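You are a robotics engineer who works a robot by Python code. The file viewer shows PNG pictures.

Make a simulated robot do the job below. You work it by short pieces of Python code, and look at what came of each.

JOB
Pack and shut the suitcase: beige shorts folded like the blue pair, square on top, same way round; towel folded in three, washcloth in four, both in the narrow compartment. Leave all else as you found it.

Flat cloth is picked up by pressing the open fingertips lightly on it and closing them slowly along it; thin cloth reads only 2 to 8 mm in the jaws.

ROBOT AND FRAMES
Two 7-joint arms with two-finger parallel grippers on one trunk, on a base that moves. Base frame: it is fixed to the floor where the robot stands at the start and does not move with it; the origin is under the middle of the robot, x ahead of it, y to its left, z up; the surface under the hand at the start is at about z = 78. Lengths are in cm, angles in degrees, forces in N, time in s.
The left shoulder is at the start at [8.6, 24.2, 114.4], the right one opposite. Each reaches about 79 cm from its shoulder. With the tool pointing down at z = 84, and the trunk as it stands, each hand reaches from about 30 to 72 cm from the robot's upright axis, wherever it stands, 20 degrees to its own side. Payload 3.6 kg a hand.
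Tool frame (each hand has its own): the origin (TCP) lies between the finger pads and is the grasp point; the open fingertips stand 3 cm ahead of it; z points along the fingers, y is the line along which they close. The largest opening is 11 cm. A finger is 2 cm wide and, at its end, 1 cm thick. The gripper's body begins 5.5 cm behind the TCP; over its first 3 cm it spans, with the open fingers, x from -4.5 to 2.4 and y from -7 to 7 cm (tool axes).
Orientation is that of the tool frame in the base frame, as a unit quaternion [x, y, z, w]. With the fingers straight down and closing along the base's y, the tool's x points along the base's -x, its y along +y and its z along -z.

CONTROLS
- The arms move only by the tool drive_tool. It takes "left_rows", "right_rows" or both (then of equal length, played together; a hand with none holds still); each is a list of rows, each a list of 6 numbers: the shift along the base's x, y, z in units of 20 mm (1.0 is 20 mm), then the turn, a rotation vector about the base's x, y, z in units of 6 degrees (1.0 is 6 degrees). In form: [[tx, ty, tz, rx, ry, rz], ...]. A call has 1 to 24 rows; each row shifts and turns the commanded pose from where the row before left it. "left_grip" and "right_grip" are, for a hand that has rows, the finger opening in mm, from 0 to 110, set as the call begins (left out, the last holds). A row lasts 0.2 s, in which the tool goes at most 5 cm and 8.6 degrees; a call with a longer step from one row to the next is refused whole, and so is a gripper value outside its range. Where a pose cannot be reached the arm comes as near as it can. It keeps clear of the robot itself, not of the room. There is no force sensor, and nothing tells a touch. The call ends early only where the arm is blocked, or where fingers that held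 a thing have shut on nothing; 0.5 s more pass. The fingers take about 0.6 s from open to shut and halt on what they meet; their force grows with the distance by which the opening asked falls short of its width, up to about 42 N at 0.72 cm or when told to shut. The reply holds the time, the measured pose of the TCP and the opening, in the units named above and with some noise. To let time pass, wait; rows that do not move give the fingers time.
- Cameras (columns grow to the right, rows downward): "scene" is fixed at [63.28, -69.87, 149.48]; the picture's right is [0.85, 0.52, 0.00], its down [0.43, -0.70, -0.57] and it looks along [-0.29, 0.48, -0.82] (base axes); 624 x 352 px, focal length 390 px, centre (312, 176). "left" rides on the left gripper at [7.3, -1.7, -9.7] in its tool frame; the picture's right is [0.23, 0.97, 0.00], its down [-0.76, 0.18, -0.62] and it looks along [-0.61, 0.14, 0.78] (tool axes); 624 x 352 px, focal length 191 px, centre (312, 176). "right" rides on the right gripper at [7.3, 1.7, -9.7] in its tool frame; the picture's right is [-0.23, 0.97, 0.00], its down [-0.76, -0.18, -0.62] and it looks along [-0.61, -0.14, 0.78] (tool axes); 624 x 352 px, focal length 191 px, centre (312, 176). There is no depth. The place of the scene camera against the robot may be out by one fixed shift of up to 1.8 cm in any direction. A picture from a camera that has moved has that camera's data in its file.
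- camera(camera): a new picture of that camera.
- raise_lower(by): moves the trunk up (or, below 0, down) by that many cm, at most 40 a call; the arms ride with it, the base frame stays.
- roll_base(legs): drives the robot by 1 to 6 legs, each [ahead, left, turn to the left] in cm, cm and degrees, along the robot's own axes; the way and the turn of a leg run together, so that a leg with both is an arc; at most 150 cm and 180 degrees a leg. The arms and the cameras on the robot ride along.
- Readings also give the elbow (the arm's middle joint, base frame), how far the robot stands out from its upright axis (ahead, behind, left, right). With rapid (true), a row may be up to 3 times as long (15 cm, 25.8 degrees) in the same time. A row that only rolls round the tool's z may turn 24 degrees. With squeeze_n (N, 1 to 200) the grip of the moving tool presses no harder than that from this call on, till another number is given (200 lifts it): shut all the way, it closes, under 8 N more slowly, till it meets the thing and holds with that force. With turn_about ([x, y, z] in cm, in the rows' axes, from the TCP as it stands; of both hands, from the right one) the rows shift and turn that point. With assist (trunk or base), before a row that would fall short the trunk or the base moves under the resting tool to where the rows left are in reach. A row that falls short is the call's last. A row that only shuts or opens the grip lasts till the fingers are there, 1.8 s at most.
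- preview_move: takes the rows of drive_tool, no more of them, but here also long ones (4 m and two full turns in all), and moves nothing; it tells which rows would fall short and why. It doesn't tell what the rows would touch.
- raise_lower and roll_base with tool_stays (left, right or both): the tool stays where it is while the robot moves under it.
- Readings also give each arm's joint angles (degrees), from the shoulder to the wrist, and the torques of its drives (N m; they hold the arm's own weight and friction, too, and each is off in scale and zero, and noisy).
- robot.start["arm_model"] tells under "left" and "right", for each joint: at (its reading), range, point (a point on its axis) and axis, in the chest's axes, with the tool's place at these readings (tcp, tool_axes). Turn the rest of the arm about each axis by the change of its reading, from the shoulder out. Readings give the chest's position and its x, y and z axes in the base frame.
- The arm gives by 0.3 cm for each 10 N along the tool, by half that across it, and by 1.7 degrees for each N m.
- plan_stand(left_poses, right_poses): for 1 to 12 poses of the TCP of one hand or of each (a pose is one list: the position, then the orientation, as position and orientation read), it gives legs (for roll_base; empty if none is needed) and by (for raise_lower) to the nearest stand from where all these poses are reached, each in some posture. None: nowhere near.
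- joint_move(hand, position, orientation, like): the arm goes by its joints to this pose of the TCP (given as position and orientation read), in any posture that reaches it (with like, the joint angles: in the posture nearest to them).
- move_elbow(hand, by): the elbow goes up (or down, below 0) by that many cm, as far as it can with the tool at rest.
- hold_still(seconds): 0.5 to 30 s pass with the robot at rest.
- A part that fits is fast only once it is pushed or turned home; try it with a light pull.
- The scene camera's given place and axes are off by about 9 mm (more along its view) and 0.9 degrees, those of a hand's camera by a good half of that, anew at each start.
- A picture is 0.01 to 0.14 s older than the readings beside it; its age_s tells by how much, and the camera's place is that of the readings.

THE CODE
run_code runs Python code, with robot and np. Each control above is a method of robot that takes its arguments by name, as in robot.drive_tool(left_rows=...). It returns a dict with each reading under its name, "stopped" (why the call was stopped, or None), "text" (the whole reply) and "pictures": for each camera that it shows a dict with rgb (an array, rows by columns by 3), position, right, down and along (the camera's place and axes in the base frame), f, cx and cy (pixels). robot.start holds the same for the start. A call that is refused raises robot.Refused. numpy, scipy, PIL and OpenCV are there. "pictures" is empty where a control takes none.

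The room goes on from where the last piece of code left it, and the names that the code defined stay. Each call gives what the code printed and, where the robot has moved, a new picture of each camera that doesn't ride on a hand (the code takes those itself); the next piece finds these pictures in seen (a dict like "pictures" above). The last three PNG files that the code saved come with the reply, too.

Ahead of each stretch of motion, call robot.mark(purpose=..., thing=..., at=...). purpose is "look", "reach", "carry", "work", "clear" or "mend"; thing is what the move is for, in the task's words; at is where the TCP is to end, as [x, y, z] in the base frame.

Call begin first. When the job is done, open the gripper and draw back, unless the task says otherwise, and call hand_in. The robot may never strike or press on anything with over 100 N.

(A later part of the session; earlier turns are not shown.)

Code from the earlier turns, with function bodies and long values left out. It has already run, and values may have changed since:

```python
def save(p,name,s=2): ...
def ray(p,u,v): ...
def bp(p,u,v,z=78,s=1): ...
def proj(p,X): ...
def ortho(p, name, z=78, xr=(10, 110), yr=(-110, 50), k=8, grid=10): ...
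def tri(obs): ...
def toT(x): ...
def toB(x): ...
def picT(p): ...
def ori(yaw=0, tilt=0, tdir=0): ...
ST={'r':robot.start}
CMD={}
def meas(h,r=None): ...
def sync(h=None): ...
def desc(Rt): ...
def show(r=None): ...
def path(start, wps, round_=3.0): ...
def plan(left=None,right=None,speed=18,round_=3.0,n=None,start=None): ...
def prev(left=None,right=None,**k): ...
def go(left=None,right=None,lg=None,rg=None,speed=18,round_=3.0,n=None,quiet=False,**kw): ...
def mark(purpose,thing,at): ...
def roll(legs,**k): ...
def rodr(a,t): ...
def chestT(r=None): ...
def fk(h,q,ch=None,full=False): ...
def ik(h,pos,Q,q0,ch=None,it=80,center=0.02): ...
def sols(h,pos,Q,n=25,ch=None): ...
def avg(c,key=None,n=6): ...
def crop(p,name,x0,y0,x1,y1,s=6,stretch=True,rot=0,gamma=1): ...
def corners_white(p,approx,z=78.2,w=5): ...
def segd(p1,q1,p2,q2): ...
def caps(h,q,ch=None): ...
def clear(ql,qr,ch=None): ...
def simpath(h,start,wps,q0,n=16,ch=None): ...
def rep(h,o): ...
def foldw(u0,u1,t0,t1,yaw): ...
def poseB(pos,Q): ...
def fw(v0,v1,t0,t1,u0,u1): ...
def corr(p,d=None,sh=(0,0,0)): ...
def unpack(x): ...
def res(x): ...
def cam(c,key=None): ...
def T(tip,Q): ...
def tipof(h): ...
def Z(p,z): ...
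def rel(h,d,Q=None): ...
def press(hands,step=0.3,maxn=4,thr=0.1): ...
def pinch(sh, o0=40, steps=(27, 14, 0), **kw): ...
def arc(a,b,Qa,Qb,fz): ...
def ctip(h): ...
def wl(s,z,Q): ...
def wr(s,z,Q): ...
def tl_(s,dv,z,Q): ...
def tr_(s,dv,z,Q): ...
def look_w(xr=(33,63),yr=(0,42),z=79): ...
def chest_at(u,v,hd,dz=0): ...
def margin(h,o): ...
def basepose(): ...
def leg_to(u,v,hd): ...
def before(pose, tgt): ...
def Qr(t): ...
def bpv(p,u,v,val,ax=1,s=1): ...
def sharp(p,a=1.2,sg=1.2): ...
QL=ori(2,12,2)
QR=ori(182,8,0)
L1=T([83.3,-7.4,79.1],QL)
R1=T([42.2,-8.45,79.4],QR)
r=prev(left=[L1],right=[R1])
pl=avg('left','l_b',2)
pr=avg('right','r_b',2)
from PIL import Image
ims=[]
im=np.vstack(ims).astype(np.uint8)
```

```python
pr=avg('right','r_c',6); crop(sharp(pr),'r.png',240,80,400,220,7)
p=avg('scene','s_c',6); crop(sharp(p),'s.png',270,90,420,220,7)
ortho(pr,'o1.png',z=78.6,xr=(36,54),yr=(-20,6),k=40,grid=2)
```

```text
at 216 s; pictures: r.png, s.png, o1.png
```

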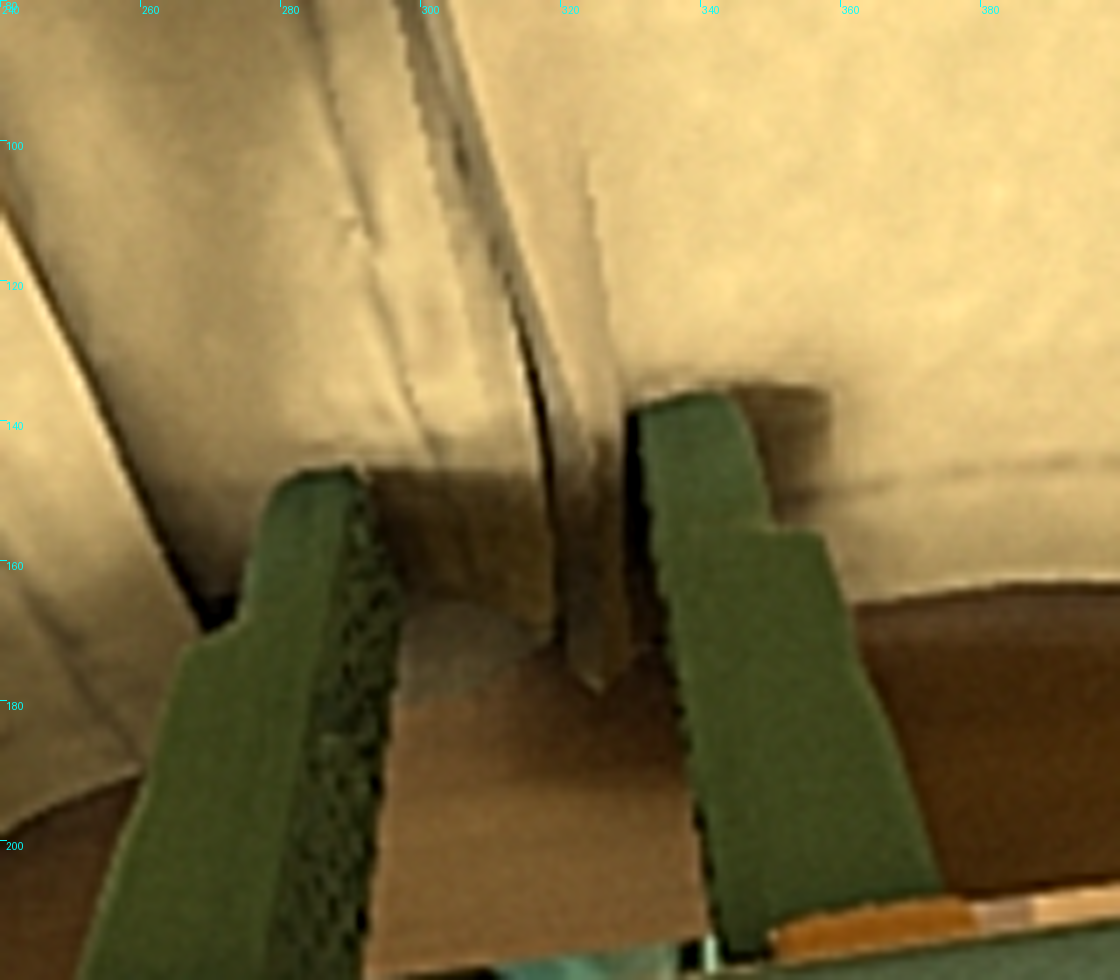

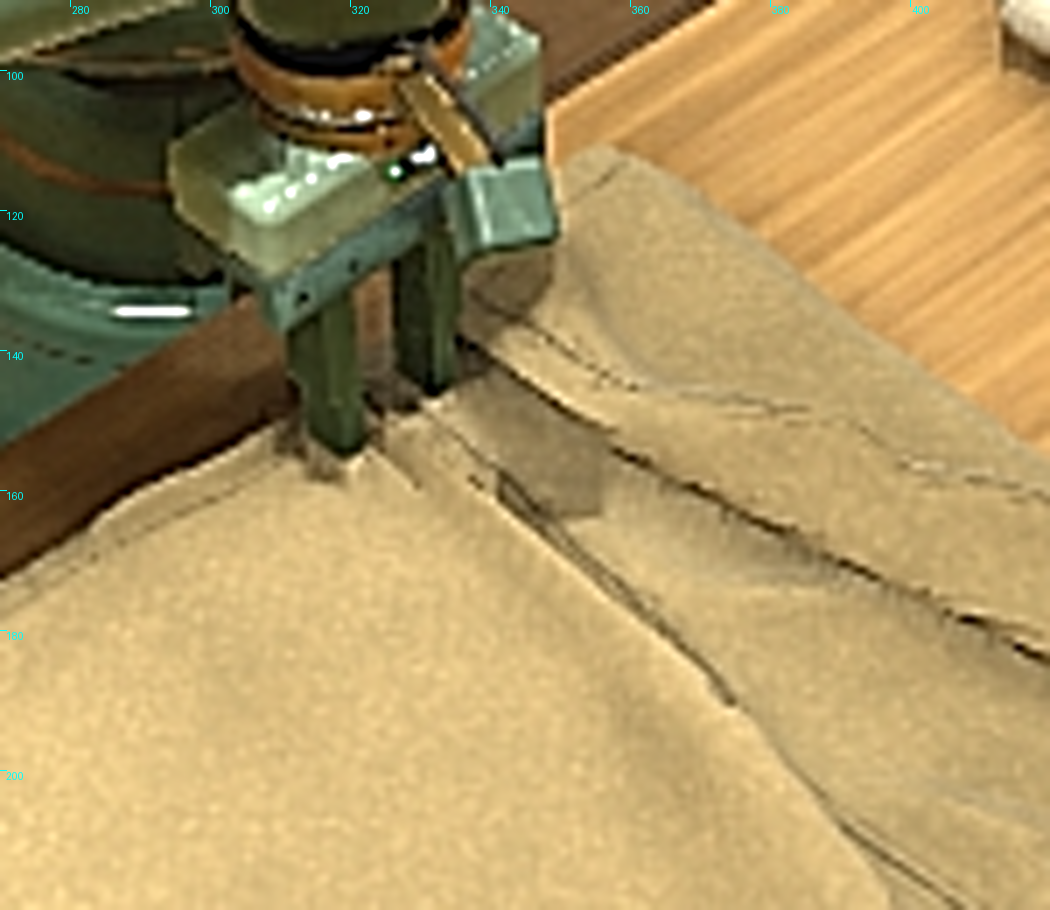

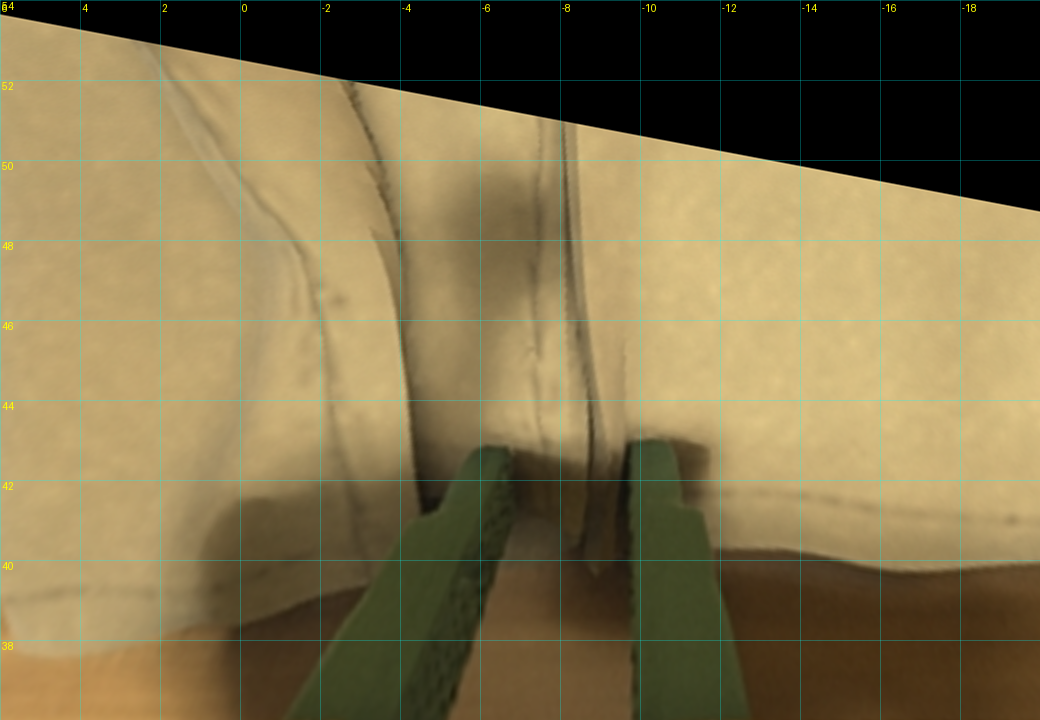

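```python
mark('reach','beige shorts',T([42.7,-9.2,78.5],QR)[0])
go(left=rel('left',[0,0,0.1]),right=[T([42.3,-8.5,80.2],QR)],lg=0,rg=30,n=2,quiet=True)
go(right=[T([42.7,-9.2,80.0],QR)],rg=72,n=2)
pr2=avg('right','r_d',4); crop(sharp(pr2),'r.png',220,60,420,220,6)
ortho(pr2,'o1.png',z=79,xr=(36,54),yr=(-20,6),k=40,grid=2)
print(pr2['position'])
```

```text
t 218.4 stopped None base [13.55  3.63] -31.9 chest [ 18.88   0.38 114.68]
  left [82.63 -7.51 81.27] yaw 1.7 tilt 11.9 dir 1 open 0.67 J [97.3, 26.7, -115.6, 59.4, -110.1, 71.2, -129.8] elb [ 64.    14.55 111.4 ]
  right [42.23 -9.13 82.97] yaw -178.1 tilt 8.1 dir -0 open 7.2 J [87.1, 5.0, -104.3, 117.4, -147.7, 98.8, 52.4] elb [ 33.64 -37.06 106.32]
[ 48.18 -10.44  93.53]
at 218 s; pictures: scene, r.png, o1.png
```

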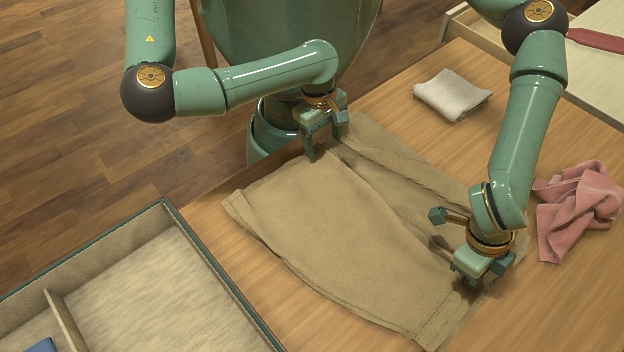

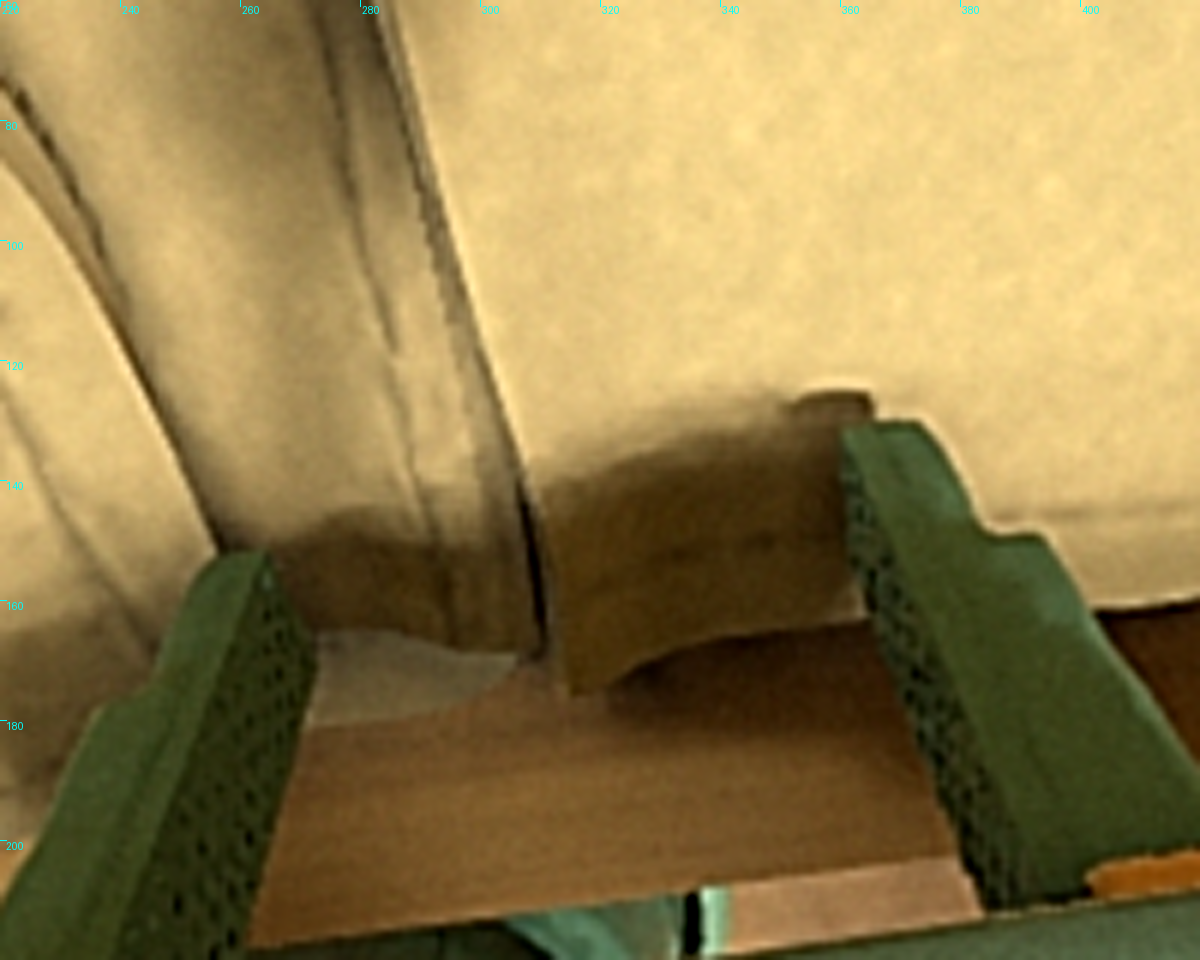

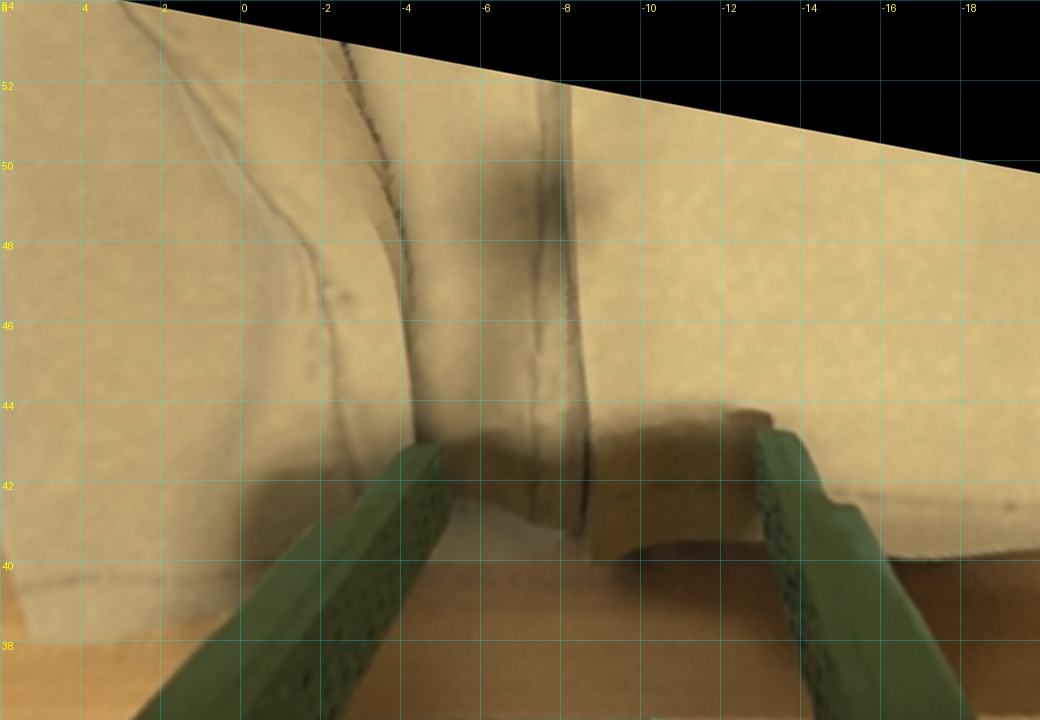

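```python
go(right=[T([42.8,-9.05,78.2],QR)],n=3,quiet=True)
print(tipof('right'))
mark('work','beige shorts',CMD['right'][0])
ims=[]
for ro in [52,34,16,0]:
    go(right=rel('right',[0,0,0]),rg=ro,n=1,quiet=True)
    print(ST['r']['left_opening'],ST['r']['right_opening'],tipof('right'))
    b=cam('right')
    ims.append(b['rgb'][80:220,230:410])
im=np.vstack([np.hstack(ims[:2]),np.hstack(ims[2:])]).astype(np.uint8)
Image.fromarray(im).resize((im.shape[1]*3,im.shape[0]*3),Image.LANCZOS).save('m.png')
```

```text
[42.77 -8.93 78.51]
0.67 5.22 [42.8  -8.84 78.5 ]
0.67 3.29 [42.83 -8.83 78.49]
0.67 1.38 [42.84 -8.86 78.5 ]
0.67 0.55 [42.83 -8.92 78.5 ]
at 227 s; pictures: scene, m.png
```

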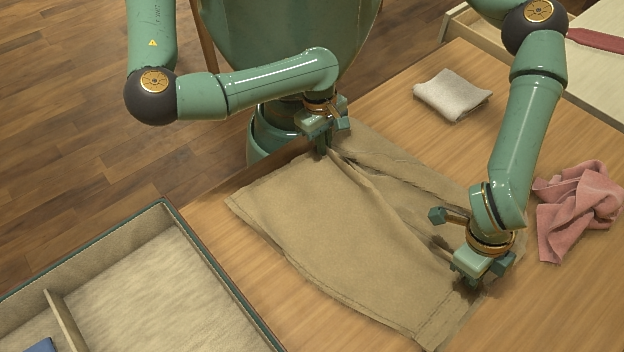

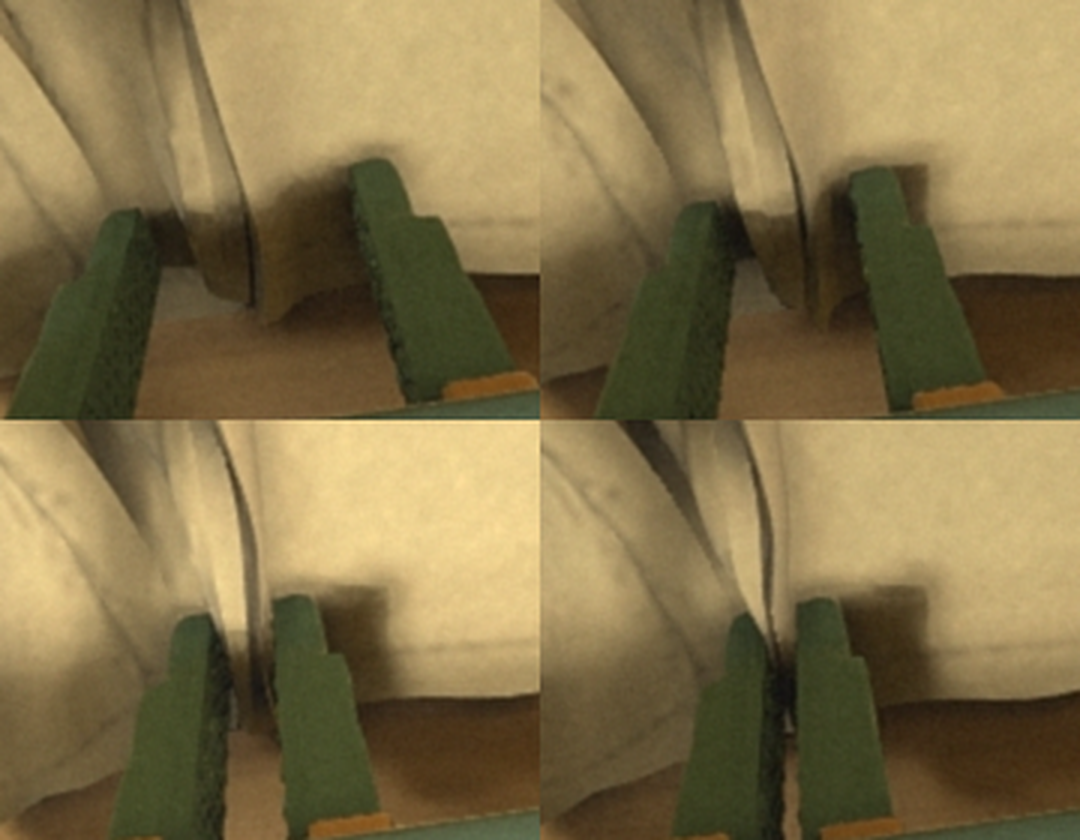

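```python
def oriT(yaw,fw,side):
    # fingers lean fw deg to +u and side deg to -v
    from scipy.spatial.transform import Rotation as Rr
    return Rr.from_rotvec(np.radians([-side,0,0]))*ori(yaw,fw,0)
print(oriT(0,0,30).apply([0,0,1]))
for side in [25,40]:
  for fwl in [12,30]:
    L=[T([83,-7.5,92],oriT(2,fwl,0)),T([82,-22,106],oriT(2,fwl,0)),T([82,-22,101],oriT(2,fwl,0)),T([82,-12,90],oriT(2,fwl,side*0.7)),T([82,0,80],oriT(2,12,side))]
    Rr_=[T([42.8,-9,92],oriT(182,8,0)),T([42,-22,106],oriT(182,0,0)),T([42,-22,101],oriT(182,0,0)),T([42,-12,90],oriT(182,0,side*0.7)),T([42,0,80],oriT(182,0,side))]
    print('---',side,fwl)
    r=prev(left=L,right=Rr_)
```

```text
[ 0.   -0.5  -0.87]
--- 25 12
left hand would fall short: row 10 (row 10: the arm is stretched; short by 2.0 cm and 0.0 degrees; another posture of the arm reaches the last pose; with assist the robot looks for a place from which the rows are in reach)
right hand would fall short: row 20, 21 (row 20: joint 2, 5 at its end (1 is at the shoulder); short by 1.3 cm and 1.0 degrees; no clear posture reaches the last pose from here; it does with the base -7.1 cm ahead and 7.1 to the left; it does with the tool turned by [14.0, -5.0, 0.0] degrees about the base axes; with assist the robot looks for a place from which the rows are in reach)
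--- 25 30
right hand would fall short: row 20, 21 (row 20: joint 2, 5 at its end (1 is at the shoulder); short by 1.3 cm and 1.0 degrees; no clear posture reaches the last pose from here; it does with the base -7.1 cm ahead and 7.1 to the left; it does with the tool turned by [14.0, -5.0, 0.0] degrees about the base axes; with assist the robot looks for a place from which the rows are in reach)
--- 40 12
left hand would fall short: row 10 (row 10: the arm is stretched; short by 2.2 cm and 0.0 degrees; another posture of the arm reaches the last pose; with assist the robot looks for a place from which the rows are in reach)
right hand would fall short: row 19, 20, 21 (row 19: joint 2, 5 at its end (1 is at the shoulder); short by 3.5 cm and 3.0 degrees; no clear posture reaches the last pose from here; it does with the base -7.1 cm ahead and 7.1 to the left; it does with the tool turned by [29.0, -9.0, -1.0] degrees about the base axes; with assist the robot looks for a place from which the rows are in reach)
--- 40 30
right hand would fall short: row 19, 20, 21 (row 19: joint 2, 5 at its end (1 is at the shoulder); short by 3.5 cm and 3.0 degrees; no clear posture reaches the last pose from here; it does with the base -7.1 cm ahead and 7.1 to the left; it does with the tool turned by [29.0, -9.0, -1.0] degrees about the base axes; with assist the robot looks for a place from which the rows are in reach)
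at 227 s; pictures: scene
```

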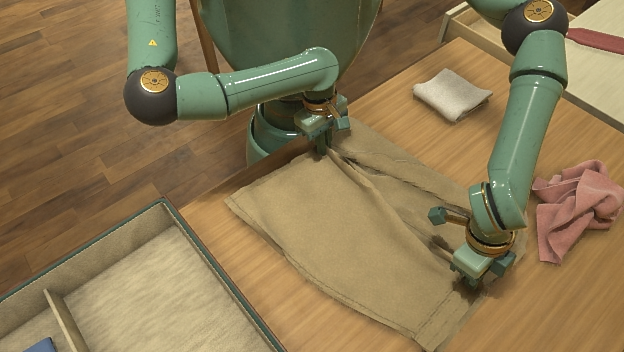

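```python
L=[T([83,-7.5,92],oriT(2,18,0)),T([82.3,-10,103],oriT(2,24,0)),T([81.6,-19,106],oriT(2,26,0))]
Rr_=[T([42.8,-9,92],oriT(182,5,0)),T([42.4,-12,103],oriT(182,2,0)),T([41.8,-23,106.5],oriT(182,0,0))]
r=prev(left=L,right=Rr_)
if 'every row' in r['text']:
    mark('work','beige shorts',L[-1][0])
    go(left=L,right=Rr_,speed=14,round_=5)
    p=cam('scene','s_e'); save(p,'s.png')
    pl=cam('left','l_e'); pr=cam('right','r_e'); save(pl,'l.png'); save(pr,'r.png')
```

```text
every row is in reach
t 231.2 stopped None base [13.55  3.63] -31.9 chest [ 18.98   0.34 114.67]
  left [ 80.4  -18.97 108.76] yaw 1.9 tilt 25.9 dir -0 open 0.62 J [124.6, 10.7, -116.3, 54.7, -111.6, 94.0, -133.6] elb [ 59.65   7.32 125.69]
  right [ 41.76 -22.94 109.52] yaw -177.9 tilt 0.3 dir -34 open 0.48 J [117.5, 27.7, -80.2, 116.2, -111.3, 122.5, 15.1] elb [ 24.95 -45.84 123.21]
at 233 s; pictures: scene, s.png, l.png, r.png
```

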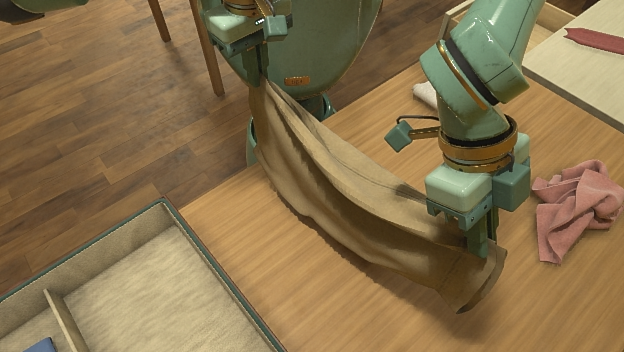

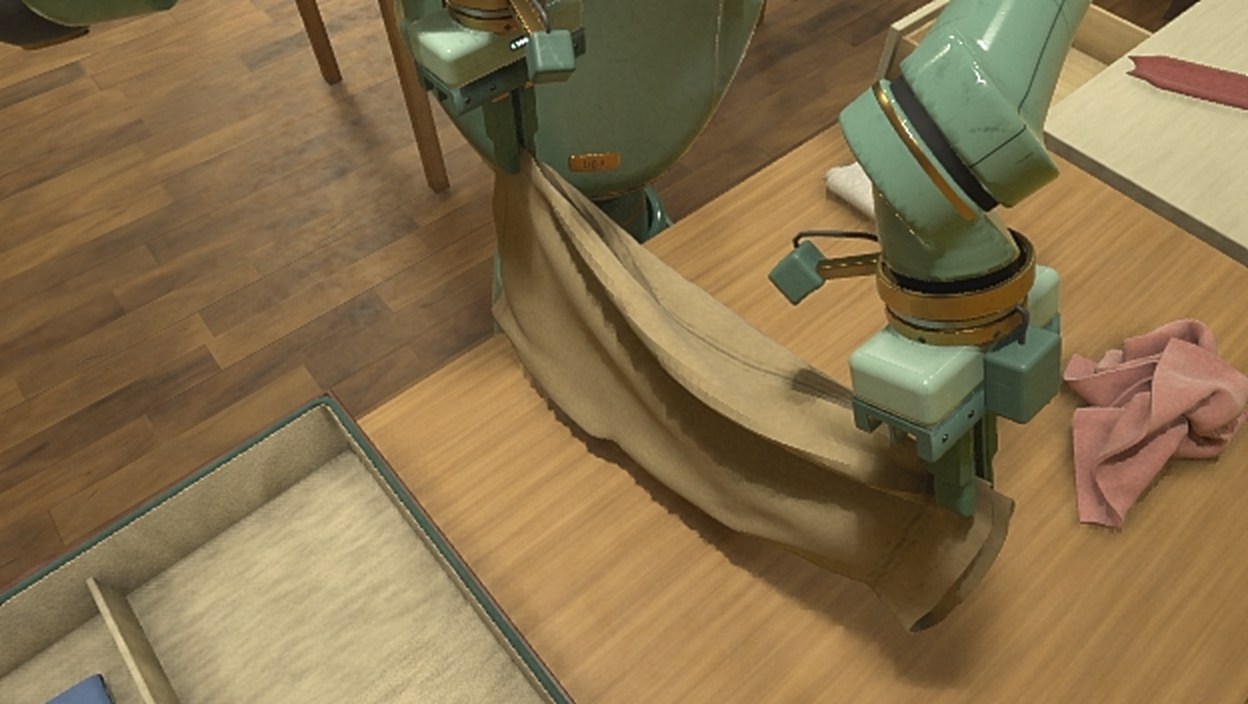

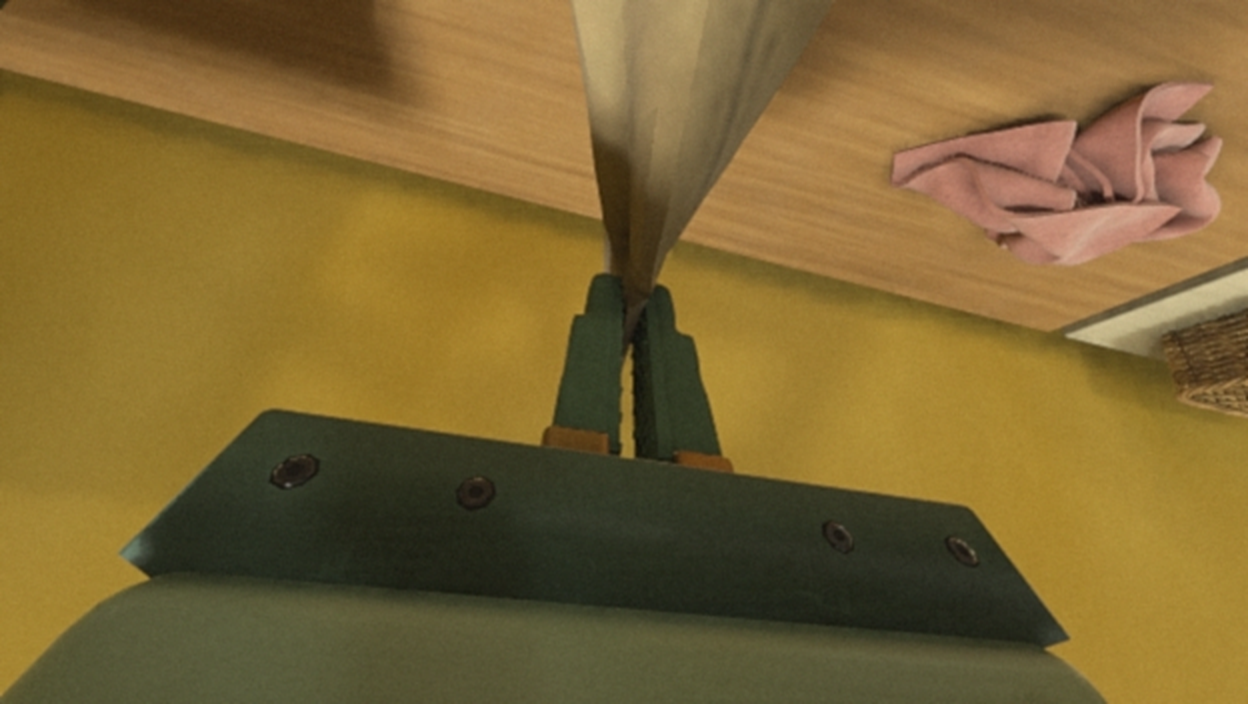

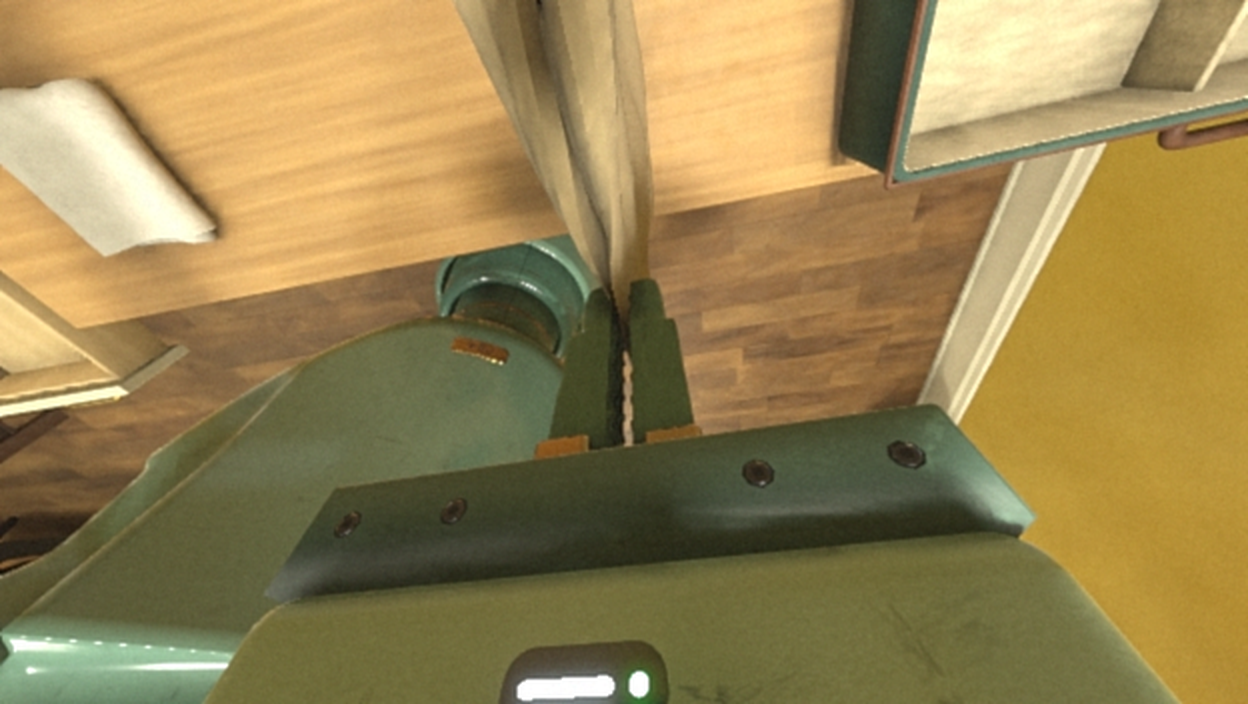

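```python
import cv2
def planeview(p,name,A,B,sr=(-10,50),zr=(76,112),k=18,grid=5):
    A=np.array(A,float);B=np.array(B,float); d=(B-A); d[2]=0; d/=np.linalg.norm(d)
    s=np.arange(sr[0],sr[1],1/k); z=np.arange(zr[1],zr[0],-1/k)
    S,Zz=np.meshgrid(s,z)
    X=np.stack([A[0]+d[0]*S,A[1]+d[1]*S,Zz],-1)
    rel_=X-np.array(p['position'])
    zc=rel_@np.array(p['along']); uu=p['cx']+p['f']*(rel_@np.array(p['right']))/zc; vv=p['cy']+p['f']*(rel_@np.array(p['down']))/zc
    im=cv2.remap(np.clip(p['rgb'],0,255).astype(np.uint8),uu.astype(np.float32),vv.astype(np.float32),cv2.INTER_CUBIC)
    im=np.ascontiguousarray(im)
    for a in np.arange(np.ceil(sr[0]/grid)*grid,sr[1],grid):
        x=int((a-sr[0])*k); ov=im.copy(); cv2.line(ov,(x,0),(x,im.shape[0]),(0,255,255),1); im=cv2.addWeighted(ov,.3,im,.7,0); cv2.putText(im,'%d'%a,(x+2,12),0,.4,(255,255,0),1)
    for a in np.arange(np.ceil(zr[0]/grid)*grid,zr[1],grid):
        y=int((zr[1]-a)*k); ov=im.copy(); cv2.line(ov,(0,y),(im.shape[1],y),(0,255,255),1); im=cv2.addWeighted(ov,.3,im,.7,0); cv2.putText(im,'%d'%a,(2,y-2),0,.4,(255,255,0),1)
    Image.fromarray(im).save(name)
p=cam('scene','s_f'); print(p['position'], proj(p,tipof('left')), proj(p,tipof('right')))
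planeview(p,'v.png',tipof('right'),tipof('left'))
crop(sharp(p),'s.png',230,50,530,330,4)
```

```text
[ 83.82 -45.83 148.27] (array([479.9 , 252.38]), np.float64(45.26475655373946)) (array([256.75,  80.48]), np.float64(61.119681759714005))
at 235 s; pictures: v.png, s.png
```

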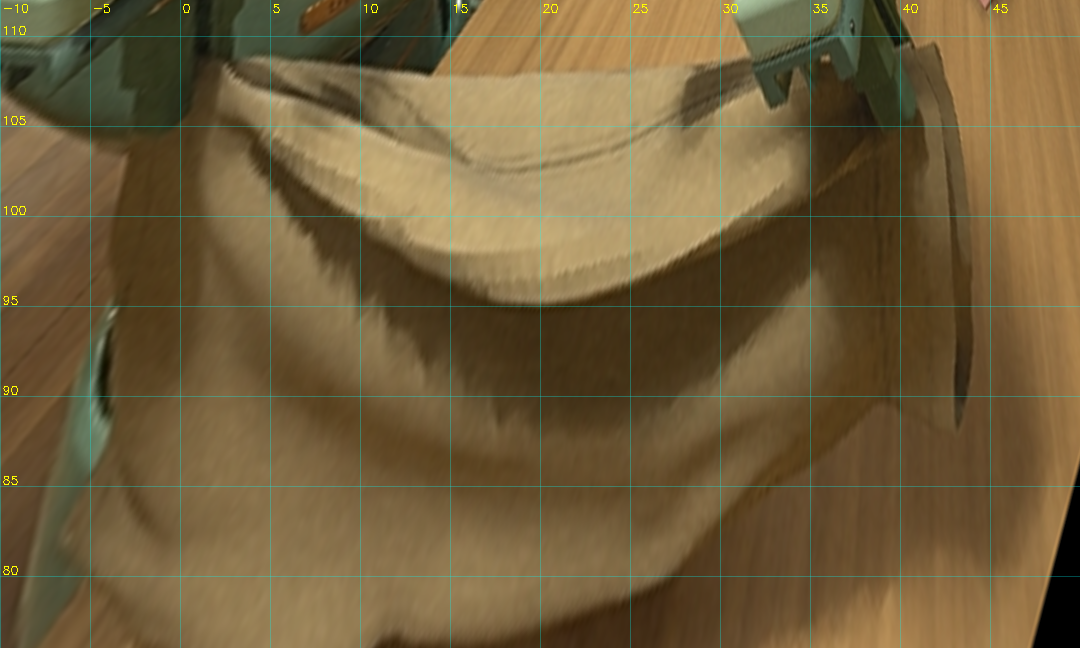

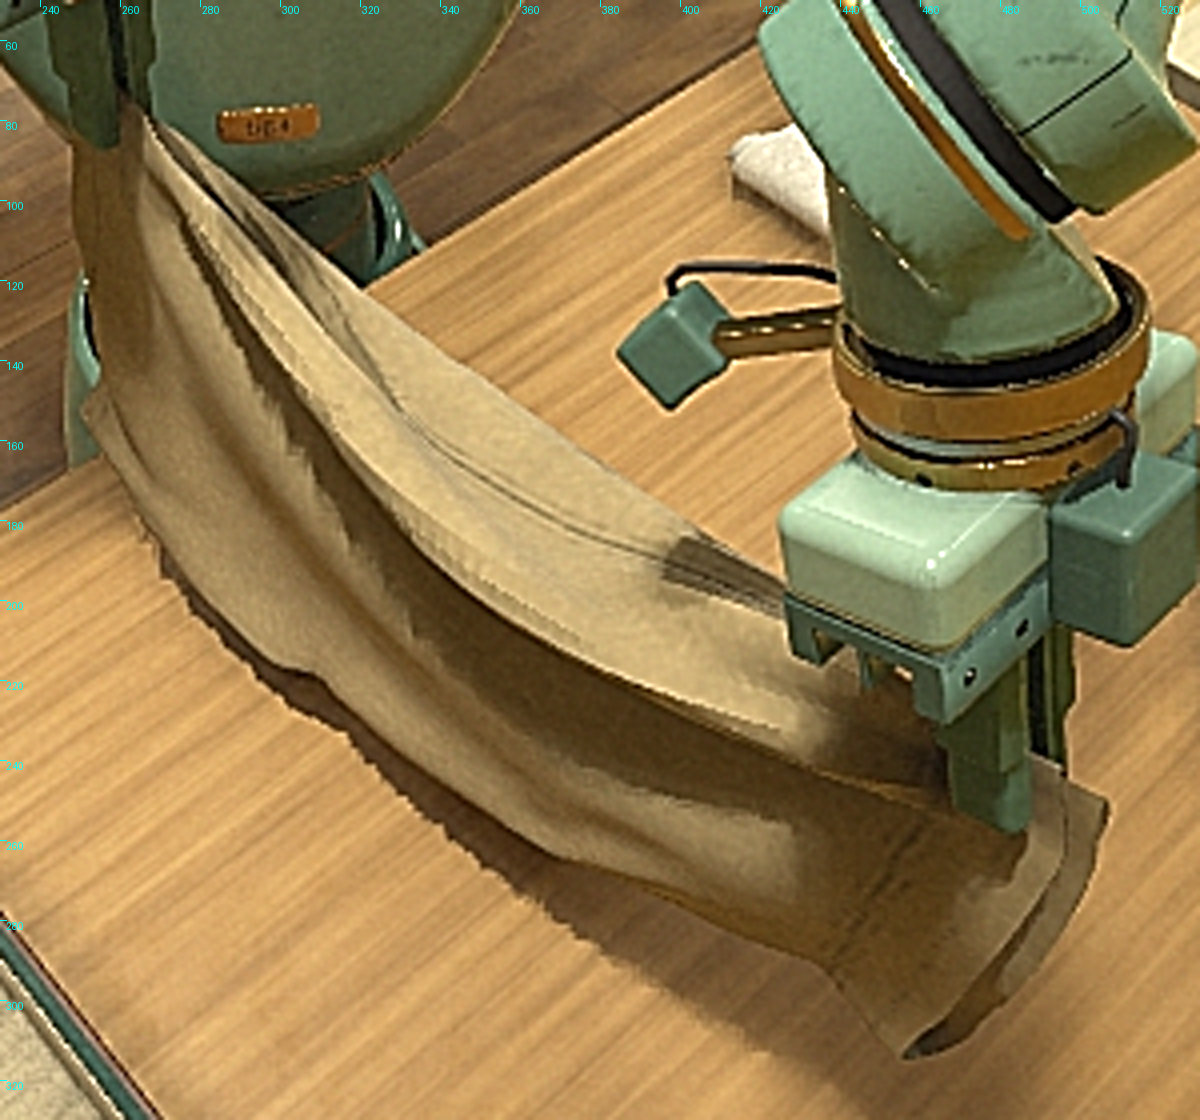

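```python
L=[T([81.7,-19,107.5],oriT(2,28,0))]
Rr_=[T([39.9,-23,108.5],oriT(182,0,0))]
r=prev(left=L,right=Rr_)
if 'every row' in r['text']:
    go(left=L,right=Rr_,n=4)
    p=cam('scene','s_g')
    planeview(p,'v.png',tipof('right'),tipof('left'))
    crop(sharp(p),'s.png',220,40,530,330,4)
    pl=cam('left','l_g'); pr=cam('right','r_g')
    im=np.hstack([pl['rgb'][0:240,200:440],pr['rgb'][0:240,200:440]]).astype(np.uint8)
    Image.fromarray(im).resize((im.shape[1]*3,im.shape[0]*3),Image.LANCZOS).save('m.png')
```

```text
every row is in reach
t 236.4 stopped None base [13.55  3.63] -31.9 chest [ 18.99   0.36 114.68]
  left [ 80.36 -18.98 110.24] yaw 1.8 tilt 27.8 dir -0 open 0.62 J [126.2, 10.3, -116.8, 55.2, -112.2, 94.6, -133.5] elb [ 59.28   7.41 126.6 ]
  right [ 39.93 -22.94 111.53] yaw -177.9 tilt 0.3 dir -34 open 0.48 J [119.9, 29.4, -78.0, 118.2, -108.8, 124.7, 15.2] elb [ 23.83 -46.22 124.29]
at 237 s; pictures: scene, v.png, s.png, m.png
```

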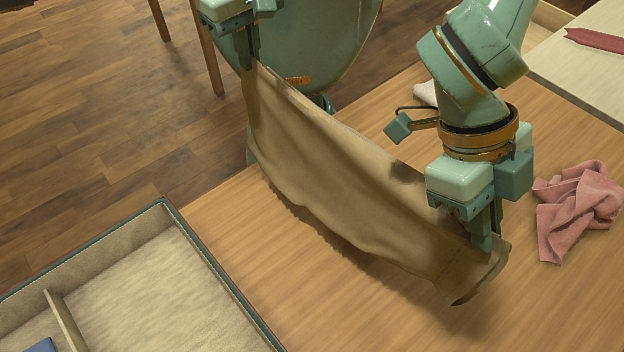

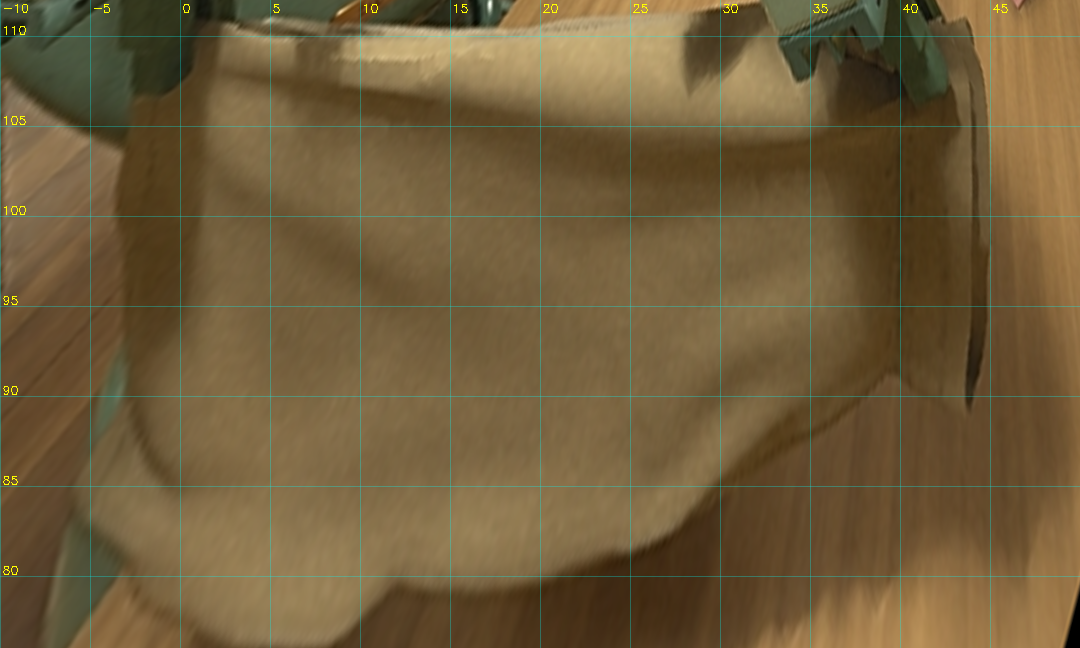

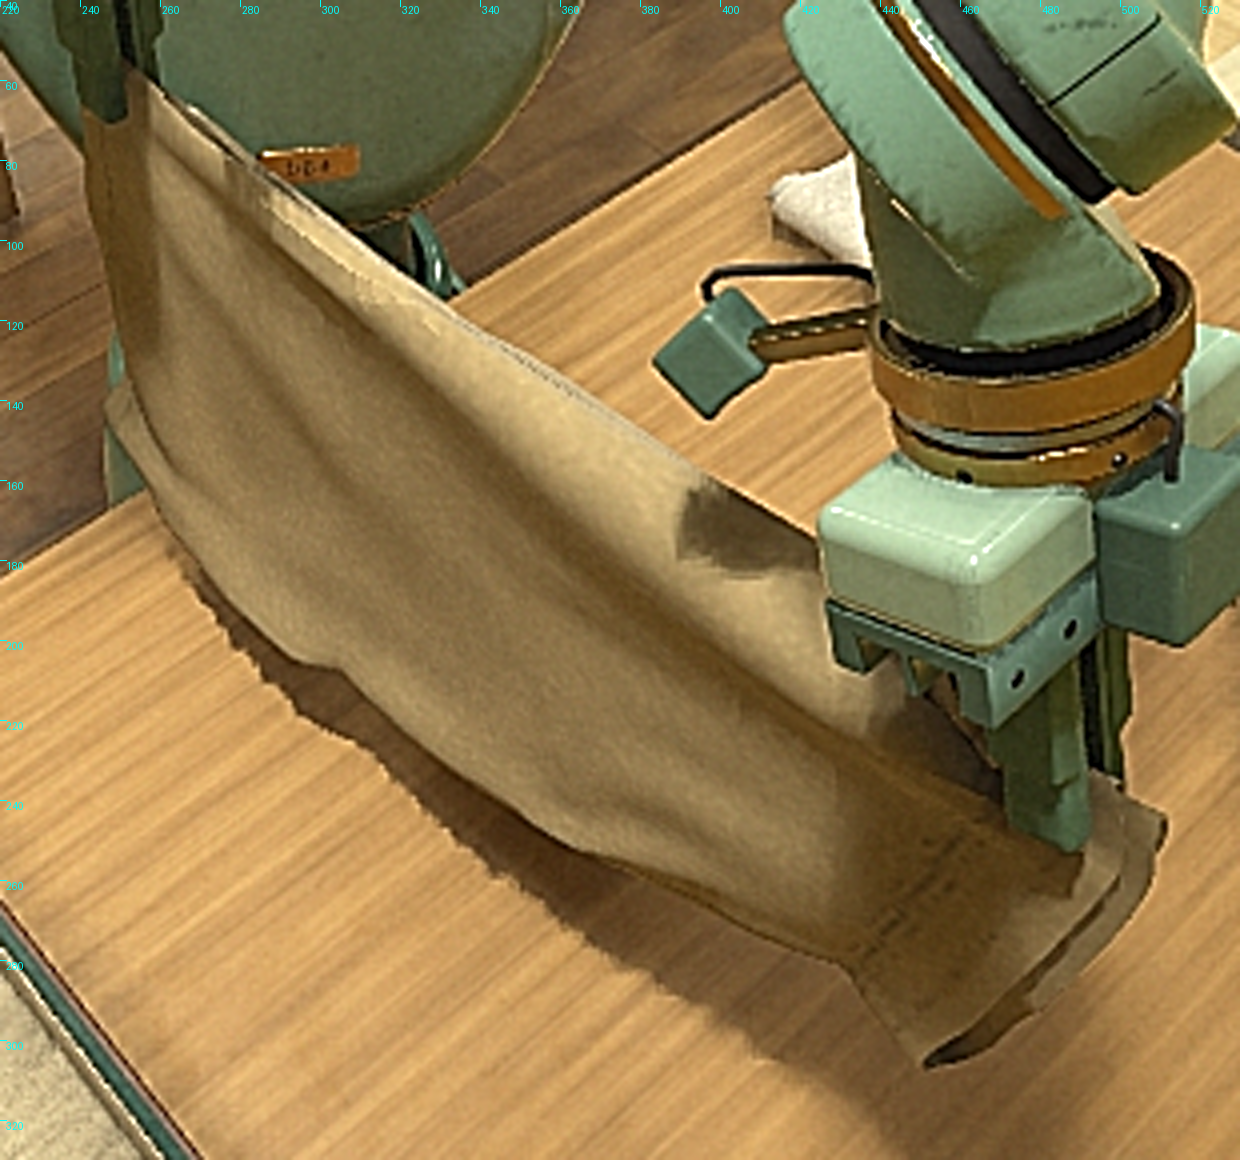

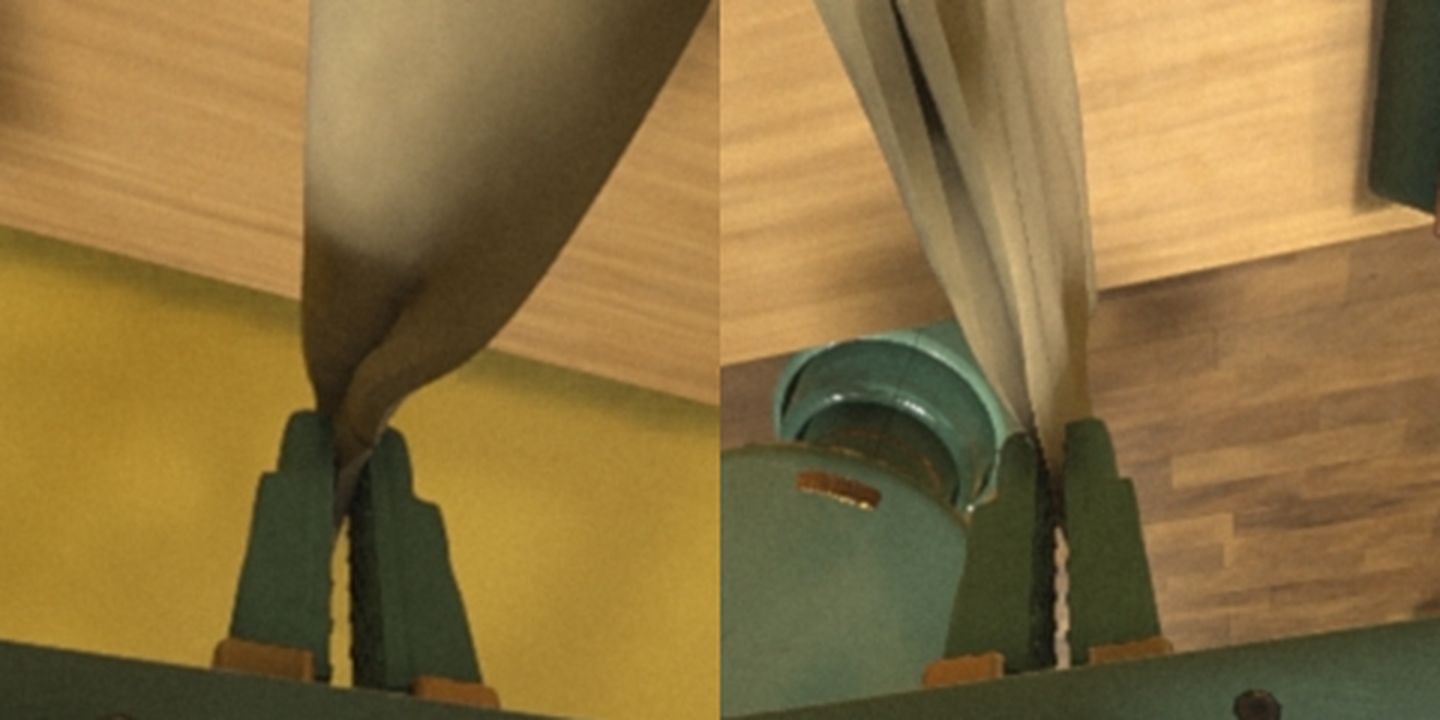

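```python
L=[T([81.7,-24.5,106],oriT(6,30,0)),T([81.7,-20,101.5],oriT(5,26,8)),T([81.75,-9,90.5],oriT(2,20,22)),T([81.8,0,81.5],oriT(0,14,32))]
Rr_=[T([40.1,-30.5,107.5],oriT(186,0,0)),T([40,-25,102.5],oriT(185,0,8)),T([39.9,-11,91.5],oriT(182,0,14)),T([39.9,0,82],oriT(180,0,10))]
r=prev(left=L,right=Rr_)
```

```text
every row is in reach
at 237 s; pictures: scene
```

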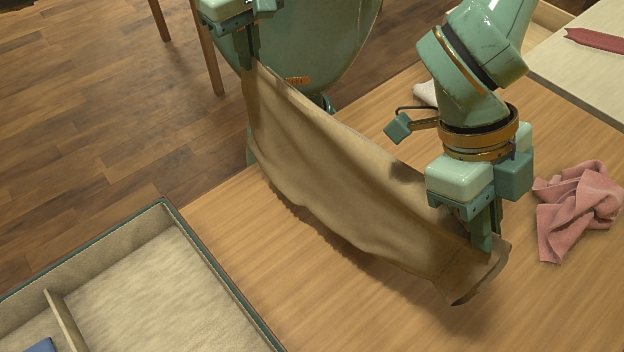

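```python
mark('work','beige shorts',L[-1][0])
go(left=L,right=Rr_,speed=12,round_=3)
p=avg('scene','s_h',3); save(p,'s.png')
ortho(p,'o.png',z=79,xr=(30,95),yr=(-42,20),k=16,grid=5)
pl=cam('left','l_h'); pr=cam('right','r_h')
im=np.vstack([pl['rgb'],pr['rgb']]).astype(np.uint8)
Image.fromarray(im).resize((im.shape[1]*2,im.shape[0]*2),Image.LANCZOS).save('m.png')
```

```text
t 241.6 stopped None base [13.55  3.63] -31.9 chest [ 18.99   0.37 114.64]
  left [81.14  1.64 84.02] yaw 3.9 tilt 34.4 dir -64 open 0.53 J [93.2, 62.0, -106.5, 90.8, -101.4, 37.7, -125.5] elb [ 61.44  33.29 111.2 ]
  right [39.79  0.67 85.02] yaw -179.9 tilt 10.0 dir -90 open 0.48 J [88.5, -19.5, -103.4, 103.0, -141.0, 114.9, 54.5] elb [ 38.17 -24.65 107.62]
at 242 s; pictures: scene, s.png, o.png, m.png
```

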